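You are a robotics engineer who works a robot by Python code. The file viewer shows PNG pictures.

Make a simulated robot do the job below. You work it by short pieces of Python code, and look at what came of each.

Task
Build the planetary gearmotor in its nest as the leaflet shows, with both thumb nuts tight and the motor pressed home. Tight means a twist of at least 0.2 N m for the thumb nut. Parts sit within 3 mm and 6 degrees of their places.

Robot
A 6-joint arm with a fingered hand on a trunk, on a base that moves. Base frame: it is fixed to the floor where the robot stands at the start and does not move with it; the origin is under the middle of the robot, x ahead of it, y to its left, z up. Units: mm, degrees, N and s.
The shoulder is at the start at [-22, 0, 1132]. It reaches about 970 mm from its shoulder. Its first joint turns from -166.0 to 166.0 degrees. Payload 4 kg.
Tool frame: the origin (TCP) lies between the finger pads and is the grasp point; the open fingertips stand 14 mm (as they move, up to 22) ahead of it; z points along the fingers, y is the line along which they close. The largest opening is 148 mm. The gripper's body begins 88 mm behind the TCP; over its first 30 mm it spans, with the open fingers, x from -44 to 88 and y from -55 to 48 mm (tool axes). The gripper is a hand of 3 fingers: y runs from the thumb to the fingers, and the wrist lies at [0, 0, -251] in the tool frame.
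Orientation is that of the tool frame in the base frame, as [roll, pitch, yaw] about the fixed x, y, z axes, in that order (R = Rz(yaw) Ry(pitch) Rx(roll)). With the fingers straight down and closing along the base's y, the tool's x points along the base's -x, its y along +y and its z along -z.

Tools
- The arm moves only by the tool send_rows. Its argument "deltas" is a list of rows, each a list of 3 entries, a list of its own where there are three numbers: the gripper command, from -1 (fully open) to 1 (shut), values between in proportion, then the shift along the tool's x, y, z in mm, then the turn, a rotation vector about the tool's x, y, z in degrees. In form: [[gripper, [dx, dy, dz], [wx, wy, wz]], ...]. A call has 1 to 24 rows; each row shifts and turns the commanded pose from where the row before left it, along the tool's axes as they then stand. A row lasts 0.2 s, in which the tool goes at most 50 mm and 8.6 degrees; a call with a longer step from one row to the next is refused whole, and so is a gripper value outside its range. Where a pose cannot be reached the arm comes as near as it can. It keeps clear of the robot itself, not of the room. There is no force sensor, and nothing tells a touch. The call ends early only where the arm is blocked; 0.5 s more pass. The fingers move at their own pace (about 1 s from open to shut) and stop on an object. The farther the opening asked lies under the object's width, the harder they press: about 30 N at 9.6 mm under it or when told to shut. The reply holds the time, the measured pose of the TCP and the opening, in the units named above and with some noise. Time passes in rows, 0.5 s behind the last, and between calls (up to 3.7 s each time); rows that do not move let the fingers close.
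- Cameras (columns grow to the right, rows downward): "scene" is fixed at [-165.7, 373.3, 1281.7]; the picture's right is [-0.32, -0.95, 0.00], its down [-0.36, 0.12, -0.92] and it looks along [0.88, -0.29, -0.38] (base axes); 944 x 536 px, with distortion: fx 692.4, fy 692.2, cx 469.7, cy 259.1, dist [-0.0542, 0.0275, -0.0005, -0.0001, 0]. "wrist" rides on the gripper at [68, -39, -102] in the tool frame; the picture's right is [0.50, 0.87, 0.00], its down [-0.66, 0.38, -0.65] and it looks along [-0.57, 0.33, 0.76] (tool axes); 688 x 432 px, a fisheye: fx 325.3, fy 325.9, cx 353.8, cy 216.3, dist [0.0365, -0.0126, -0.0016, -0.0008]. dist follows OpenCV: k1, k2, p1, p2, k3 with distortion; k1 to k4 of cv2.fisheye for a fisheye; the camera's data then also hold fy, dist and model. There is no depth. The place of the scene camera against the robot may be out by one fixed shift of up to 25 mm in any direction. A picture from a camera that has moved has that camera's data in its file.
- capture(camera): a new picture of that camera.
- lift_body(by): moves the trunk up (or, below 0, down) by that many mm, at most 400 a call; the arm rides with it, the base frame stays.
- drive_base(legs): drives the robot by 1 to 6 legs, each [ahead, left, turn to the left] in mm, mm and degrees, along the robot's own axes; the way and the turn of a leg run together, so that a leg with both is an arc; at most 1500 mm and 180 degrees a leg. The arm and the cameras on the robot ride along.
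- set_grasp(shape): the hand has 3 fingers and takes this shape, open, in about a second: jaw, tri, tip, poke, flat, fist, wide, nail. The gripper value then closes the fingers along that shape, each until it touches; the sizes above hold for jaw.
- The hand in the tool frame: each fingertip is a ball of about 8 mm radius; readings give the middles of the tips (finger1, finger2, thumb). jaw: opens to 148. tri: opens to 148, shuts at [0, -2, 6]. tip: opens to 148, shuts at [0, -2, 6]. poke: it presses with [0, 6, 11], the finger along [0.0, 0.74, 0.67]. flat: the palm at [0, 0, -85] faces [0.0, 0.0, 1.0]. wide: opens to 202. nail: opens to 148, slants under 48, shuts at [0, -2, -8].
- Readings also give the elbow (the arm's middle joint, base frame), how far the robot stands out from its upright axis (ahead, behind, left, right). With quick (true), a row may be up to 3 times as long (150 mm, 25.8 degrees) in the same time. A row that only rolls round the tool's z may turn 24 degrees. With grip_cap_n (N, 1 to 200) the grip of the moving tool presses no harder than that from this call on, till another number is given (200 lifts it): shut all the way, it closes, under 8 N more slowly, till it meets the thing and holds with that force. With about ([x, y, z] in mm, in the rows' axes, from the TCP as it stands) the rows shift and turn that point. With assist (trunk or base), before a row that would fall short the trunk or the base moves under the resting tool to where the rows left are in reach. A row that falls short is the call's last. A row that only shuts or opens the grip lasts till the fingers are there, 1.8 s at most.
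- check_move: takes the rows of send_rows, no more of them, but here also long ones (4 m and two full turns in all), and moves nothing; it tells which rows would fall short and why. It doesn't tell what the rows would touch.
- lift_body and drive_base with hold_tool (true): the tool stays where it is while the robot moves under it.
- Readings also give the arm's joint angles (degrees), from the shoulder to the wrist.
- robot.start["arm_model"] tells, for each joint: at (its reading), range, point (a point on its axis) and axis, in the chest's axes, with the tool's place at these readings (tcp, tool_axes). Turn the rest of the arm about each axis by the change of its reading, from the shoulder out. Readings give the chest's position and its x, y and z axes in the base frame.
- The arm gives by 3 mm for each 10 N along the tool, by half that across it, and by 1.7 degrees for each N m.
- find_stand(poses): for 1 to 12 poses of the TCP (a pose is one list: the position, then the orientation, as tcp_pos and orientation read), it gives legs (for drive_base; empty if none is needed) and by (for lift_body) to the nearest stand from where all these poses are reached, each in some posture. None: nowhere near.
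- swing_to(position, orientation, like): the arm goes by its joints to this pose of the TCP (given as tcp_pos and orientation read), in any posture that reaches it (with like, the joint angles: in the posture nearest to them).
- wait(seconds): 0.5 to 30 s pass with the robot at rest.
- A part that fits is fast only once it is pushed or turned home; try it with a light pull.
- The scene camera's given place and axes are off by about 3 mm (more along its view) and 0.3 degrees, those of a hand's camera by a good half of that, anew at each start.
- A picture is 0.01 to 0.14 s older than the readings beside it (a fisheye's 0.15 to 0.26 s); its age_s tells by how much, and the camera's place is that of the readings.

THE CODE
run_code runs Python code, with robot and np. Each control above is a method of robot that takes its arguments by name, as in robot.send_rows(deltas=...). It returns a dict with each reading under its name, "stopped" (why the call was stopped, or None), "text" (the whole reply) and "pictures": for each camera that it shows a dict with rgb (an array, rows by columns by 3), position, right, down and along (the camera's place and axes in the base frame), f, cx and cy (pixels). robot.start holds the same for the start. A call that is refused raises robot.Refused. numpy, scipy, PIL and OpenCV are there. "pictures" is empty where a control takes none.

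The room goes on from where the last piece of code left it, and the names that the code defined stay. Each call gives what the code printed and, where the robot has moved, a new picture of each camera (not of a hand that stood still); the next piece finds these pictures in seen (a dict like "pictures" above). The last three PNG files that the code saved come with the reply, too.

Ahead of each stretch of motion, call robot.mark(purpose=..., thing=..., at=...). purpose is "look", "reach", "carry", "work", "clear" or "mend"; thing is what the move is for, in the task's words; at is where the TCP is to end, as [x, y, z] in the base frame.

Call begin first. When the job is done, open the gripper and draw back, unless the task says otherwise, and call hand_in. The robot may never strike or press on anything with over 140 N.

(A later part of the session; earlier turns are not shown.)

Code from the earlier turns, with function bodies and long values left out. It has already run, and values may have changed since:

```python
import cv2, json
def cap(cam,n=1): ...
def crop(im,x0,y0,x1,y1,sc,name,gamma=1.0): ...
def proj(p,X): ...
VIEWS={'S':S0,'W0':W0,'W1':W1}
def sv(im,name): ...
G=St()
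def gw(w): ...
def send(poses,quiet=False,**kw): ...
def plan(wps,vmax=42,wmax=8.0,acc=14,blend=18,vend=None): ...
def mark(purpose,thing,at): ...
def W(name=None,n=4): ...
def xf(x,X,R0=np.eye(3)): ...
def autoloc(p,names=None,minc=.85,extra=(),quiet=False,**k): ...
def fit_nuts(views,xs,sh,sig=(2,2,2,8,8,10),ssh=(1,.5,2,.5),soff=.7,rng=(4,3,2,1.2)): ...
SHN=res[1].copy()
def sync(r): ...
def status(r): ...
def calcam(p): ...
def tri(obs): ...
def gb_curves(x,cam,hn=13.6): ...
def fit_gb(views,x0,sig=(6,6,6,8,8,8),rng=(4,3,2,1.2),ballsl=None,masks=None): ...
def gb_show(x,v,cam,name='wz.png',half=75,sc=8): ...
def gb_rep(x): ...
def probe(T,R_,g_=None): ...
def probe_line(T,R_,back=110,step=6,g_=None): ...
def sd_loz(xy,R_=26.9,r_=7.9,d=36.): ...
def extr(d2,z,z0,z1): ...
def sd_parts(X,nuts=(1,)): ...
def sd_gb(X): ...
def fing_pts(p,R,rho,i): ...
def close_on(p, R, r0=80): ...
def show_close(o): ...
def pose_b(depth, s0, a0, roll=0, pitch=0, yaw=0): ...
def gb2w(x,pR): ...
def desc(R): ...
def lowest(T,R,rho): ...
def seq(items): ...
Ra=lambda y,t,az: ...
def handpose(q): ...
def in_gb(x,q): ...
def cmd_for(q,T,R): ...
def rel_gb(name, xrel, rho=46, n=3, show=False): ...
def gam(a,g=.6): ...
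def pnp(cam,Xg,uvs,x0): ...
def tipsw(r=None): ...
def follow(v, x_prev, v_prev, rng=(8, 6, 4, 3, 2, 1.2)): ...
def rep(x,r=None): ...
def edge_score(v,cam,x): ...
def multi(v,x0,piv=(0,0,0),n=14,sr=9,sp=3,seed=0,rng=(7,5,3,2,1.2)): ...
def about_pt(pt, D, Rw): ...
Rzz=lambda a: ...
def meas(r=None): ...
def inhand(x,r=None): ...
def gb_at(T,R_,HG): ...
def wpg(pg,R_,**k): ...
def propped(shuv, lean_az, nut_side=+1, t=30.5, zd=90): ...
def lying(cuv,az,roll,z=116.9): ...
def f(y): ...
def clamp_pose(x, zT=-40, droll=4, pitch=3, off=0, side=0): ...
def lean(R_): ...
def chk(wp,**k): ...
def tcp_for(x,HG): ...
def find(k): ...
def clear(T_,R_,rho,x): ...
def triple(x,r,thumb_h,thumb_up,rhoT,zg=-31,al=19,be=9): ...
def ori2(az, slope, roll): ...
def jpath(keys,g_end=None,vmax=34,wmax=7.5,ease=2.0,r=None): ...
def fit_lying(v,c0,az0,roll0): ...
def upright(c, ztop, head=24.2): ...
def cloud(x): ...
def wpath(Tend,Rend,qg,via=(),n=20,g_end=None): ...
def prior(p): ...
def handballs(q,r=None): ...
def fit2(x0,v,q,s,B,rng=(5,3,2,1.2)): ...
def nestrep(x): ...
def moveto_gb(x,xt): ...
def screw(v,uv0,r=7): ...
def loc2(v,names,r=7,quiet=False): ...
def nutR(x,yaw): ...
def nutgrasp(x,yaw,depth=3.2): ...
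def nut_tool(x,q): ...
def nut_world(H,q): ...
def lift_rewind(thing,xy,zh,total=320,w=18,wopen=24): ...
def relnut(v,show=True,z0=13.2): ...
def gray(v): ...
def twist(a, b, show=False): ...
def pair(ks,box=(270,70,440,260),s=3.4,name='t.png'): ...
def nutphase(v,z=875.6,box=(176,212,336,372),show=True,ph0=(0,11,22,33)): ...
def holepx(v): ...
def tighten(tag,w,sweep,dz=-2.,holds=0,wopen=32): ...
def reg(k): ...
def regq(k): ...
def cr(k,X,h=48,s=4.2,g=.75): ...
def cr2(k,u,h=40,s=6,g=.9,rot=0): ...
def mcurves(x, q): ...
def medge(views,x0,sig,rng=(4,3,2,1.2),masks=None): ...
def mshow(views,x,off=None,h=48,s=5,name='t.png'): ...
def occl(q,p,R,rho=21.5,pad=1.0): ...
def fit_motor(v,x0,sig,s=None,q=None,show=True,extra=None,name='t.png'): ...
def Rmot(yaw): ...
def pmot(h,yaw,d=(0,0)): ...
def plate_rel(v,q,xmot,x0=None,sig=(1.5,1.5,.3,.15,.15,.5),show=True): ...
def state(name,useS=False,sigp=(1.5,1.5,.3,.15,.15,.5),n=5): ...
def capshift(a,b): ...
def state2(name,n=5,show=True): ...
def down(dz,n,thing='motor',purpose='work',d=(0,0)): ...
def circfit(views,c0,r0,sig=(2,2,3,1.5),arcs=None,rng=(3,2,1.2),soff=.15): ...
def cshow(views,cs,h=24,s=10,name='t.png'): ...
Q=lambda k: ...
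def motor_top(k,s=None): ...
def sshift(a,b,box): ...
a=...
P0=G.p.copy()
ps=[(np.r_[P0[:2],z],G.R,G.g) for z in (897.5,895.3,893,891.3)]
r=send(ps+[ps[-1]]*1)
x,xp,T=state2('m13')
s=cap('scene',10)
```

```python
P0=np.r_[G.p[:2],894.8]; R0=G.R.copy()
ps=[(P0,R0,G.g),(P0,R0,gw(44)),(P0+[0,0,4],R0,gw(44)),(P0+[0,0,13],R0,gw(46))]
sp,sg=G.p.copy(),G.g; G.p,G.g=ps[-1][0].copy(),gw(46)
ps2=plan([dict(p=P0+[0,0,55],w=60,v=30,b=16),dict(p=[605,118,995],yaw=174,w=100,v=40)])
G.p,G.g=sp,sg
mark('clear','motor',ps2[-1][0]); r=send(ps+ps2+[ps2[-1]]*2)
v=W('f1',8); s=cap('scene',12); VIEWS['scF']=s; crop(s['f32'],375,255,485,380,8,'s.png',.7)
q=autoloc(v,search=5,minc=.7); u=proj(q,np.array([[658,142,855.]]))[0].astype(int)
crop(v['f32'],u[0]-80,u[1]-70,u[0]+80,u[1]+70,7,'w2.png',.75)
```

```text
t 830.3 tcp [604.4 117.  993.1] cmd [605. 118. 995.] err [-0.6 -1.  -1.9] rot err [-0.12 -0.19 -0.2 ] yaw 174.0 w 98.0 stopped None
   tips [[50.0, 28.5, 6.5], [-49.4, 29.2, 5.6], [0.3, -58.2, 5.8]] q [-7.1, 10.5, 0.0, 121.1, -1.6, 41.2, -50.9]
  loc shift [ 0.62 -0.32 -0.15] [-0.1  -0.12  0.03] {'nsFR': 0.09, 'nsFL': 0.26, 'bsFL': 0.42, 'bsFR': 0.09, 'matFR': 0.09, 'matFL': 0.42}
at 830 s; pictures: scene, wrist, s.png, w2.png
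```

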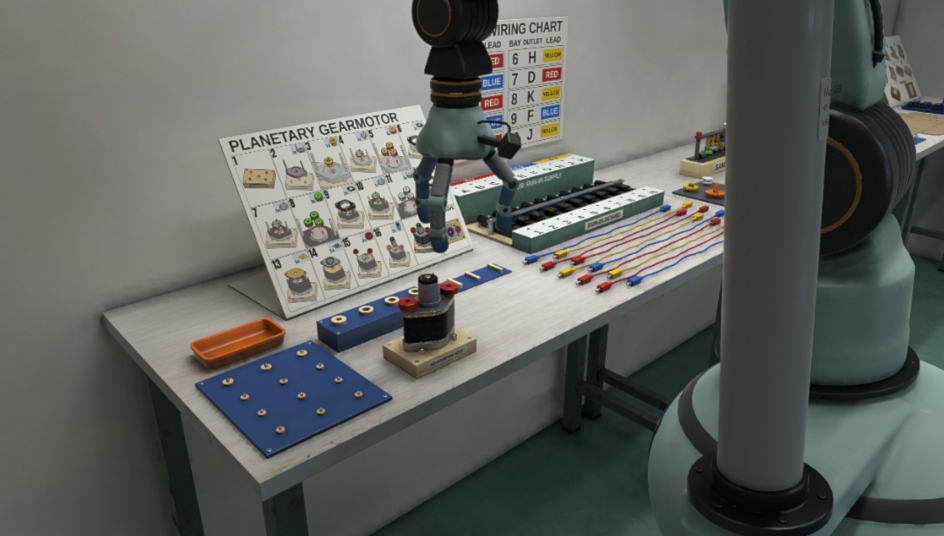

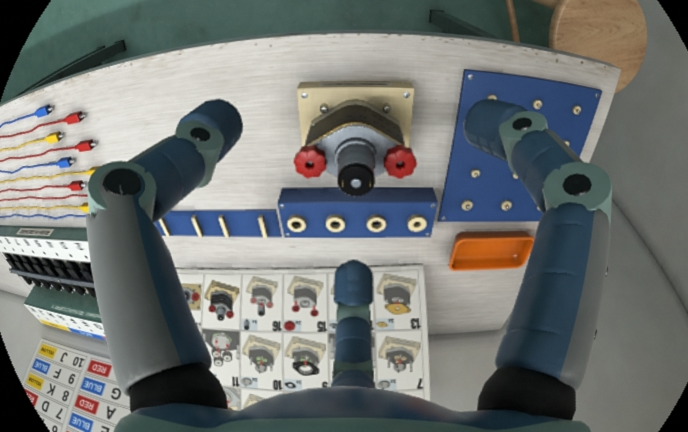

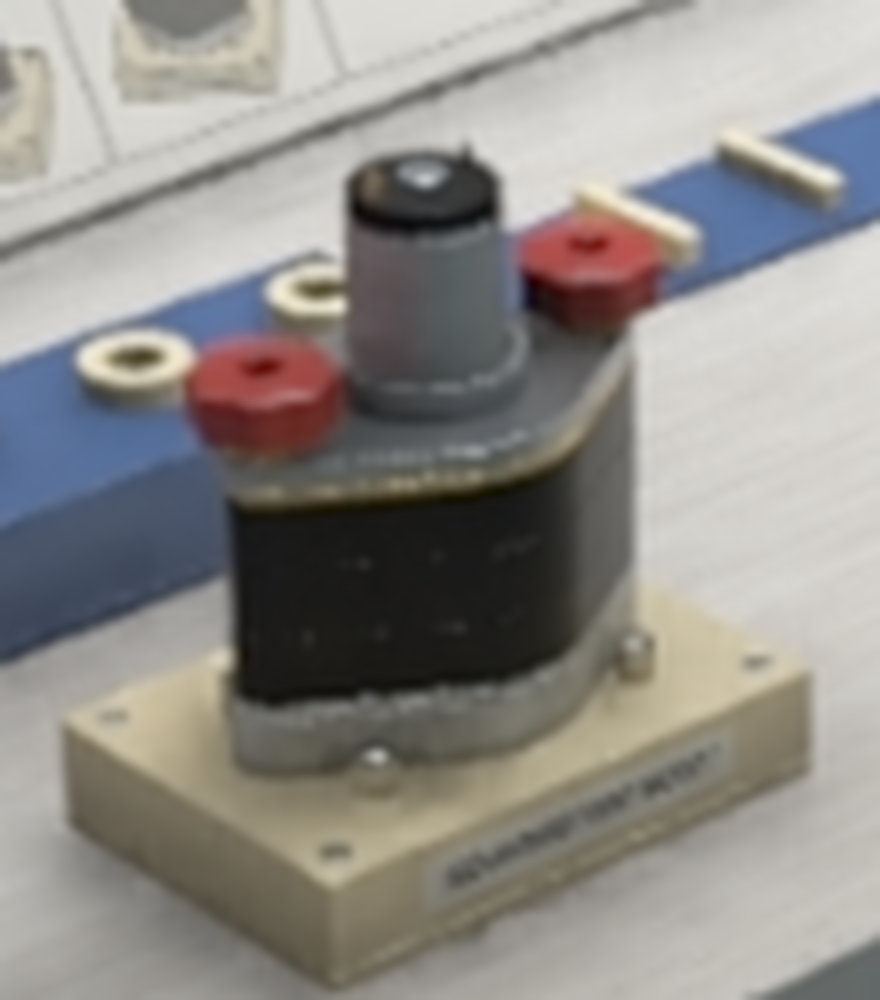

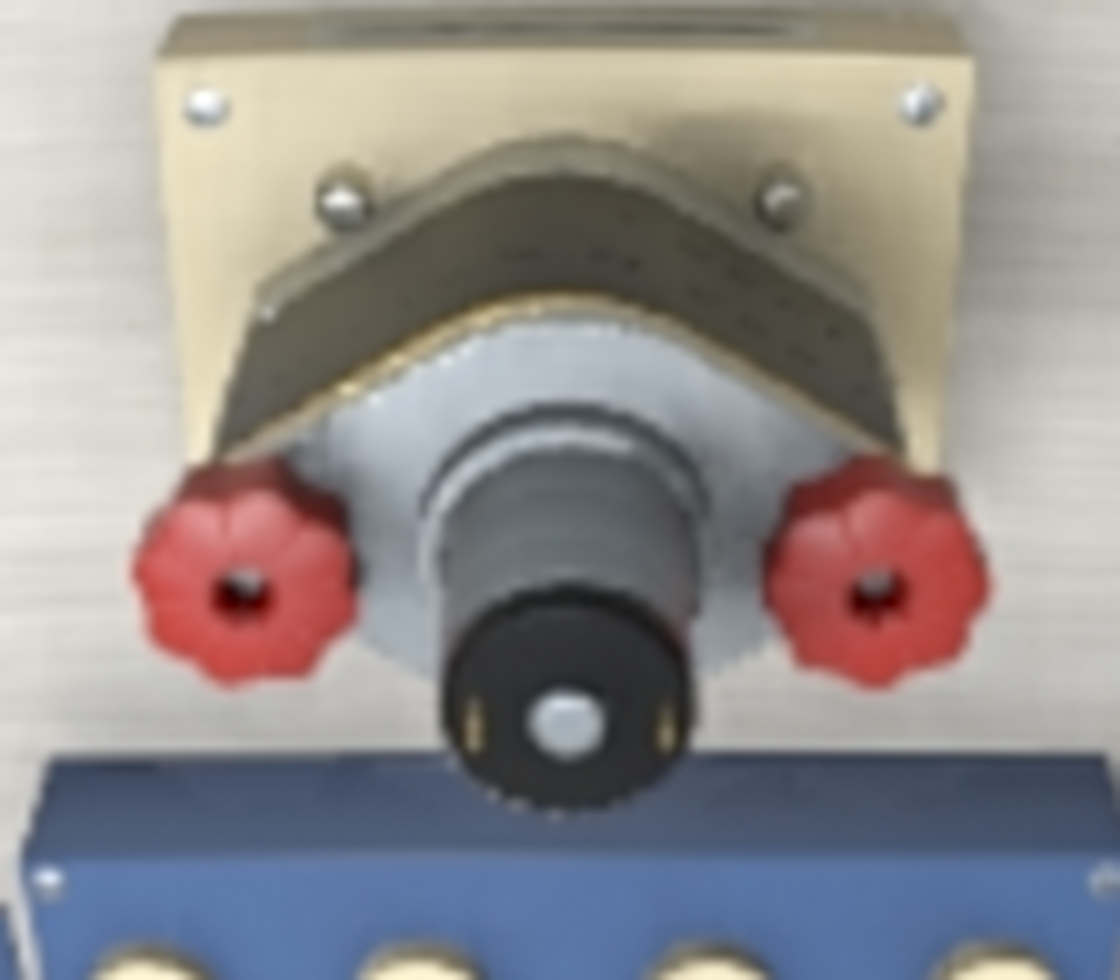

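```python
x0=np.r_[657.9,141.9,864.,0,0,13.8,33.0,36.2,13.26]
x,off,e,bt,at,q=fit_motor(v,x0,[1,1,2,2,2,.01,.02,.02,.01],s=s,q=q,extra=lambda cu,ci:cu[:,2]>871,show=False); print('motor',x[:5].round(2),e)
xp,ep,n=plate_rel(v,q,x,sig=(1.5,1.5,.3,.5,.5,1),show=False); print('plate',xp.round(2),ep,n); nestrep(xp)
for side,ph in ((-1,7.5),(1,27.5)):
    c=xf(xp,[[0,36*side,13.3]])[0]
    xx,sh,of,e=fit_nuts([(v['f32'],q)],np.r_[c,0,0,ph][None],SHN,sig=(.4,.4,1,.5,.5,10),ssh=(.02,.02,.05,.1),soff=.01,rng=(2,1.5,1.2)); print(side,xx.round(2),round(e,2))
s0=robot.start['pictures']['scene']['rgb'].astype(np.float32)
sv(np.vstack([np.clip(s0[120:470,90:760],0,255),np.clip(s['f32'][120:470,90:760],0,255)]).astype(np.uint8).repeat(2,0).repeat(2,1),'s.png')
```

```text
motor [658.85 141.48 863.19  -1.    -0.35] 0.31
plate [656.85 142.73 862.43  -3.16  -4.75  23.87] 0.35 59
bottom-nest [ 3.7  -2.18  0.72] shaft tip [  4.63  -3.14 -12.71] lean uv deg [-3.93  4.06] heading 24.03
-1 [[671.15 109.   878.41  -3.     0.54   7.11]] 0.31
1 [[641.63 175.47 872.74  -0.19   0.04  18.11]] 0.4
at 830 s; pictures: s.png
```

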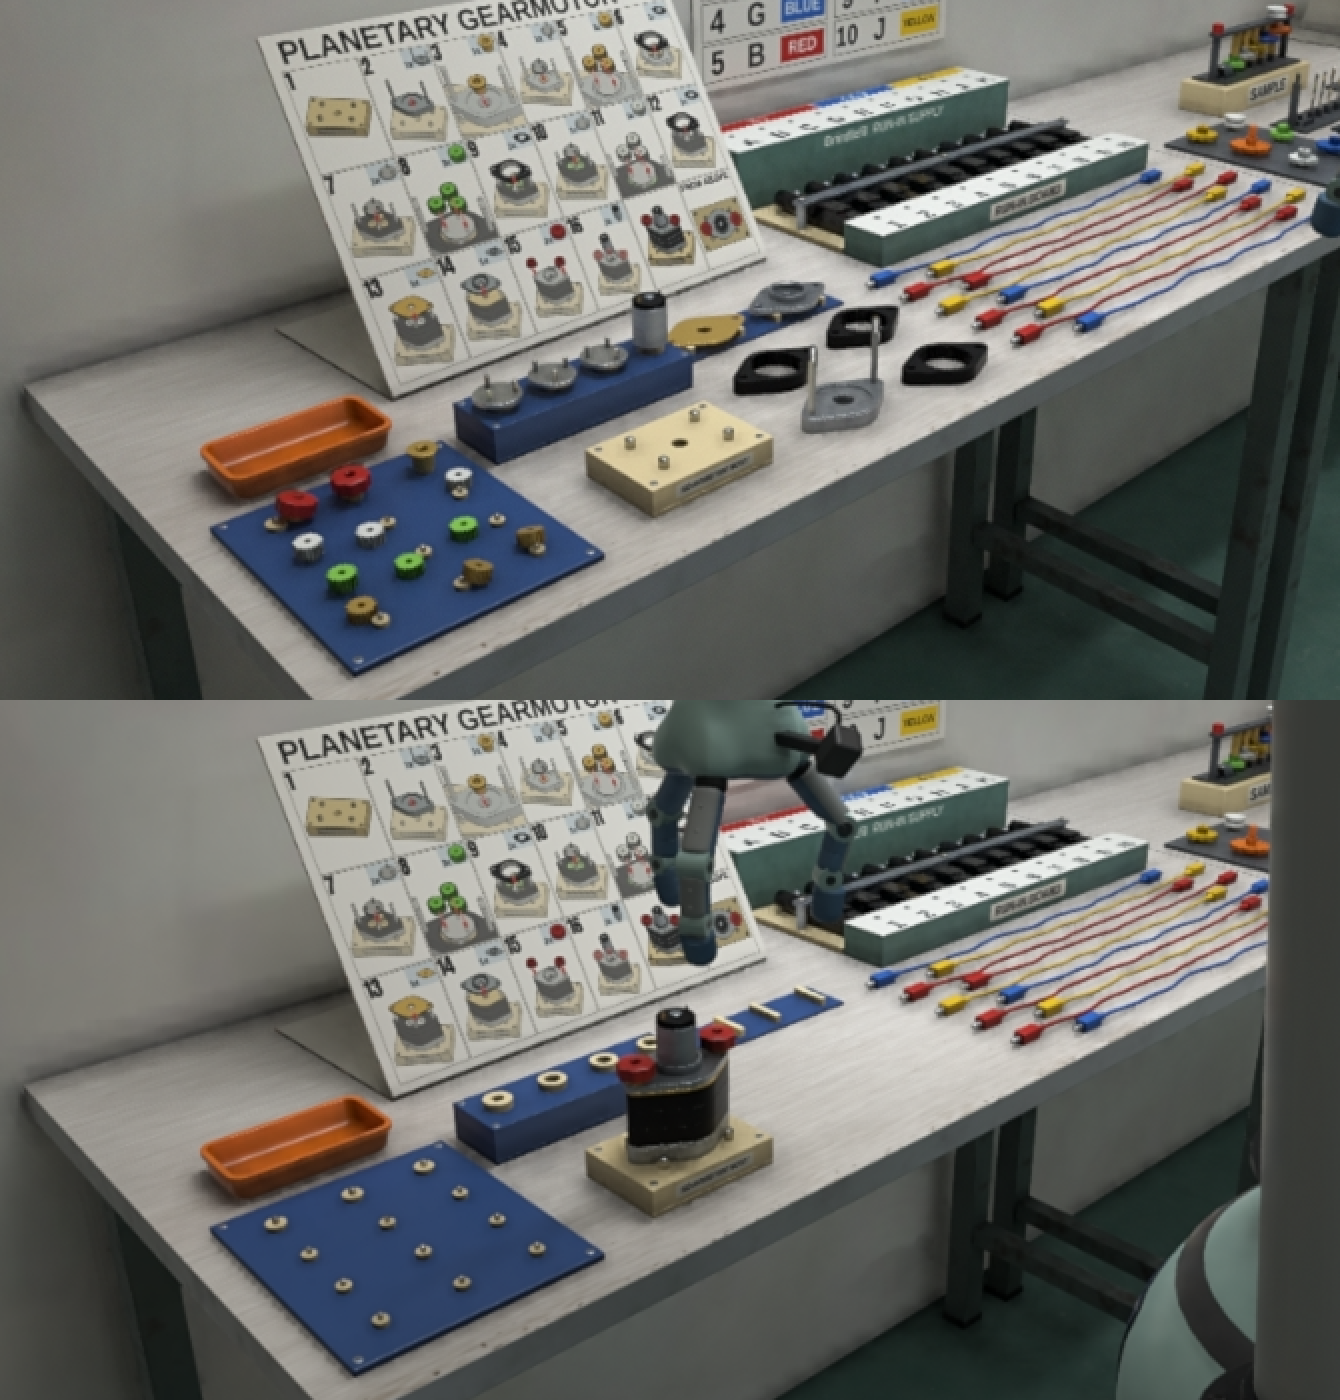

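```python
for nm,b in [('left nut',(397,296,417,316)),('right nut',(441,280,460,297)),('stack',(402,312,458,345)),('foot',(402,338,458,356)),('nest',(384,352,478,378))]:
    print(nm,sshift('sc7','scF',b))
xp,ep,n=plate_rel(v,q,x0,sig=(1.5,1.5,.05,.03,.03,1),show=True); print('plate held level',xp.round(2),ep,n)
for side,ph in ((-1,7.5),(1,27.5)):
    c=xf(xp,[[0,36*side,13.5]])[0]
    xx,sh,of,e=fit_nuts([(v['f32'],q)],np.r_[c,0,0,ph][None],SHN,sig=(.6,.6,.5,.3,.3,10),ssh=(.02,.02,.05,.1),soff=.01,rng=(2,1.5,1.2)); print(side,xx.round(2),round(e,2))
a=[cv2.resize(np.clip(VIEWS[k]['f32'][262:372,385:475],0,255),None,fx=8,fy=8,interpolation=cv2.INTER_LANCZOS4) for k in ['sc7','scF']]
sv((255*(np.clip(np.hstack(a),0,255)/255)**.7).astype(np.uint8),'s.png')
```

```text
left nut (array([0.67, 0.55]), 0.792)
right nut (array([-0.3 ,  0.08]), 0.989)
stack (array([-0.35,  0.19]), 0.988)
foot (array([-0.17,  0.12]), 0.983)
nest (array([-0.02, -0.11]), 0.991)
plate held level [656.31 143.09 862.41  -0.    -0.    25.41] 0.49 46
-1 [[672.88 108.99 875.91  -0.92   0.72   7.83]] 0.41
1 [[641.22 175.84 876.18  -0.02  -0.03  26.36]] 0.4
at 830 s; pictures: w2.png, s.png
```

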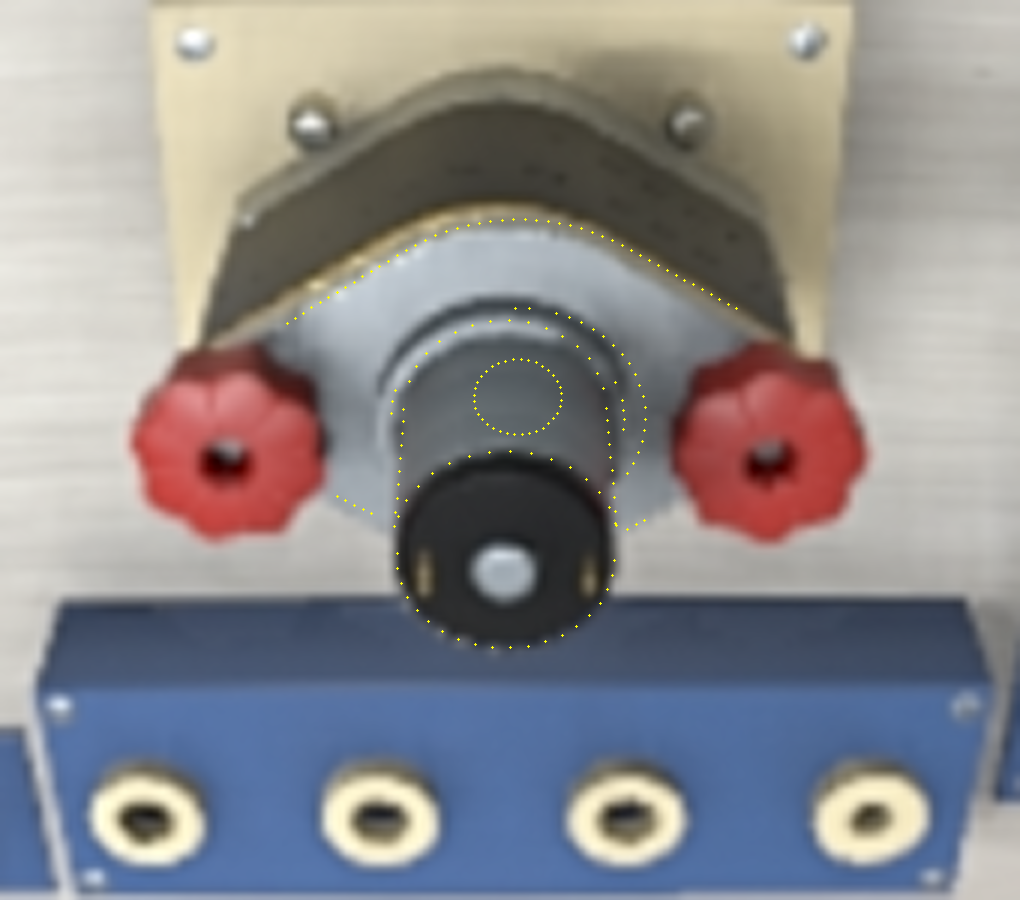

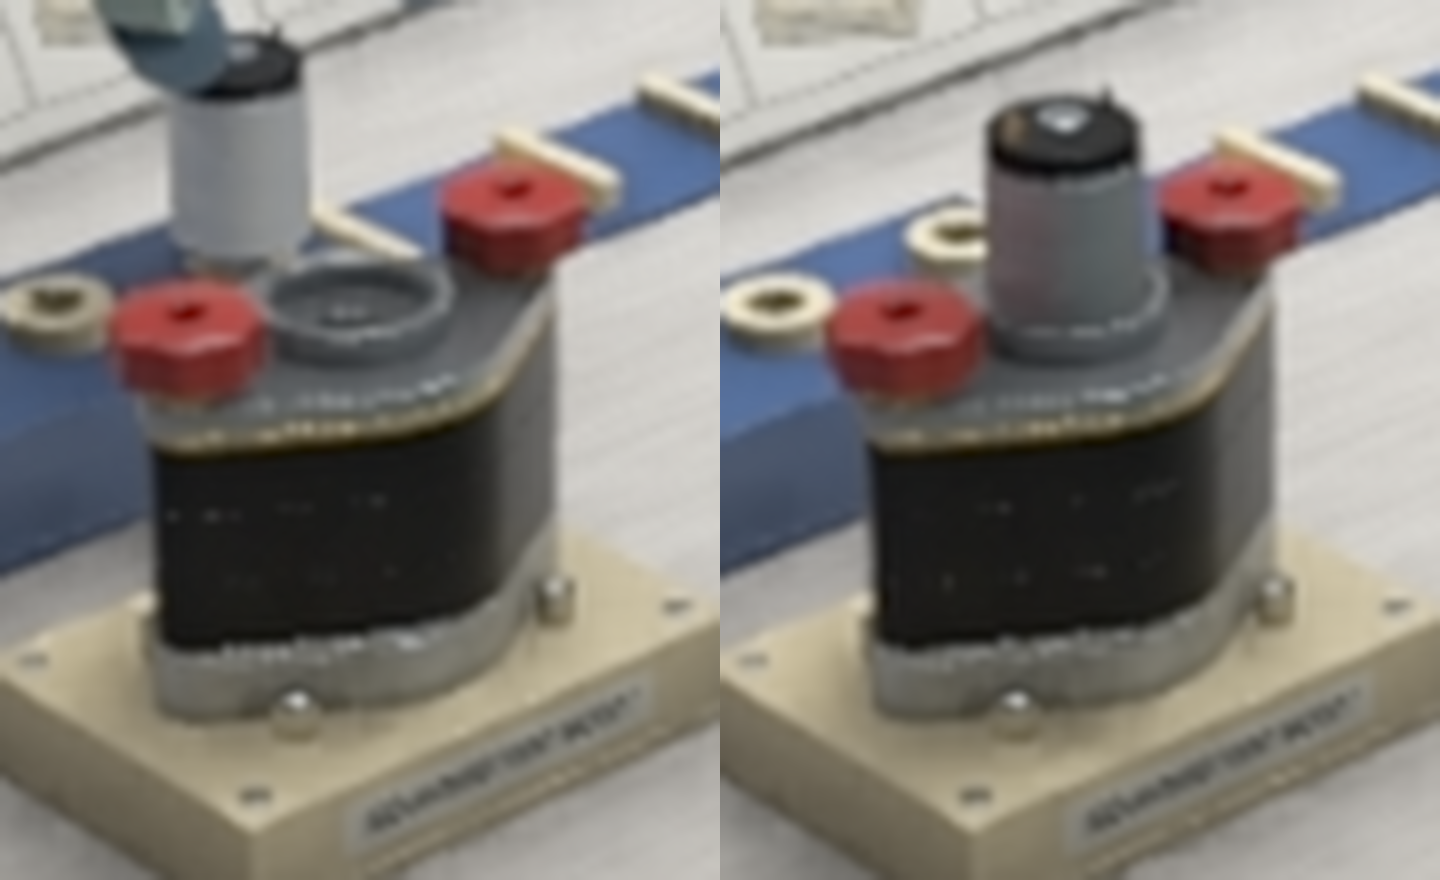

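Request:
hand_in()

```text
Handed in.
```

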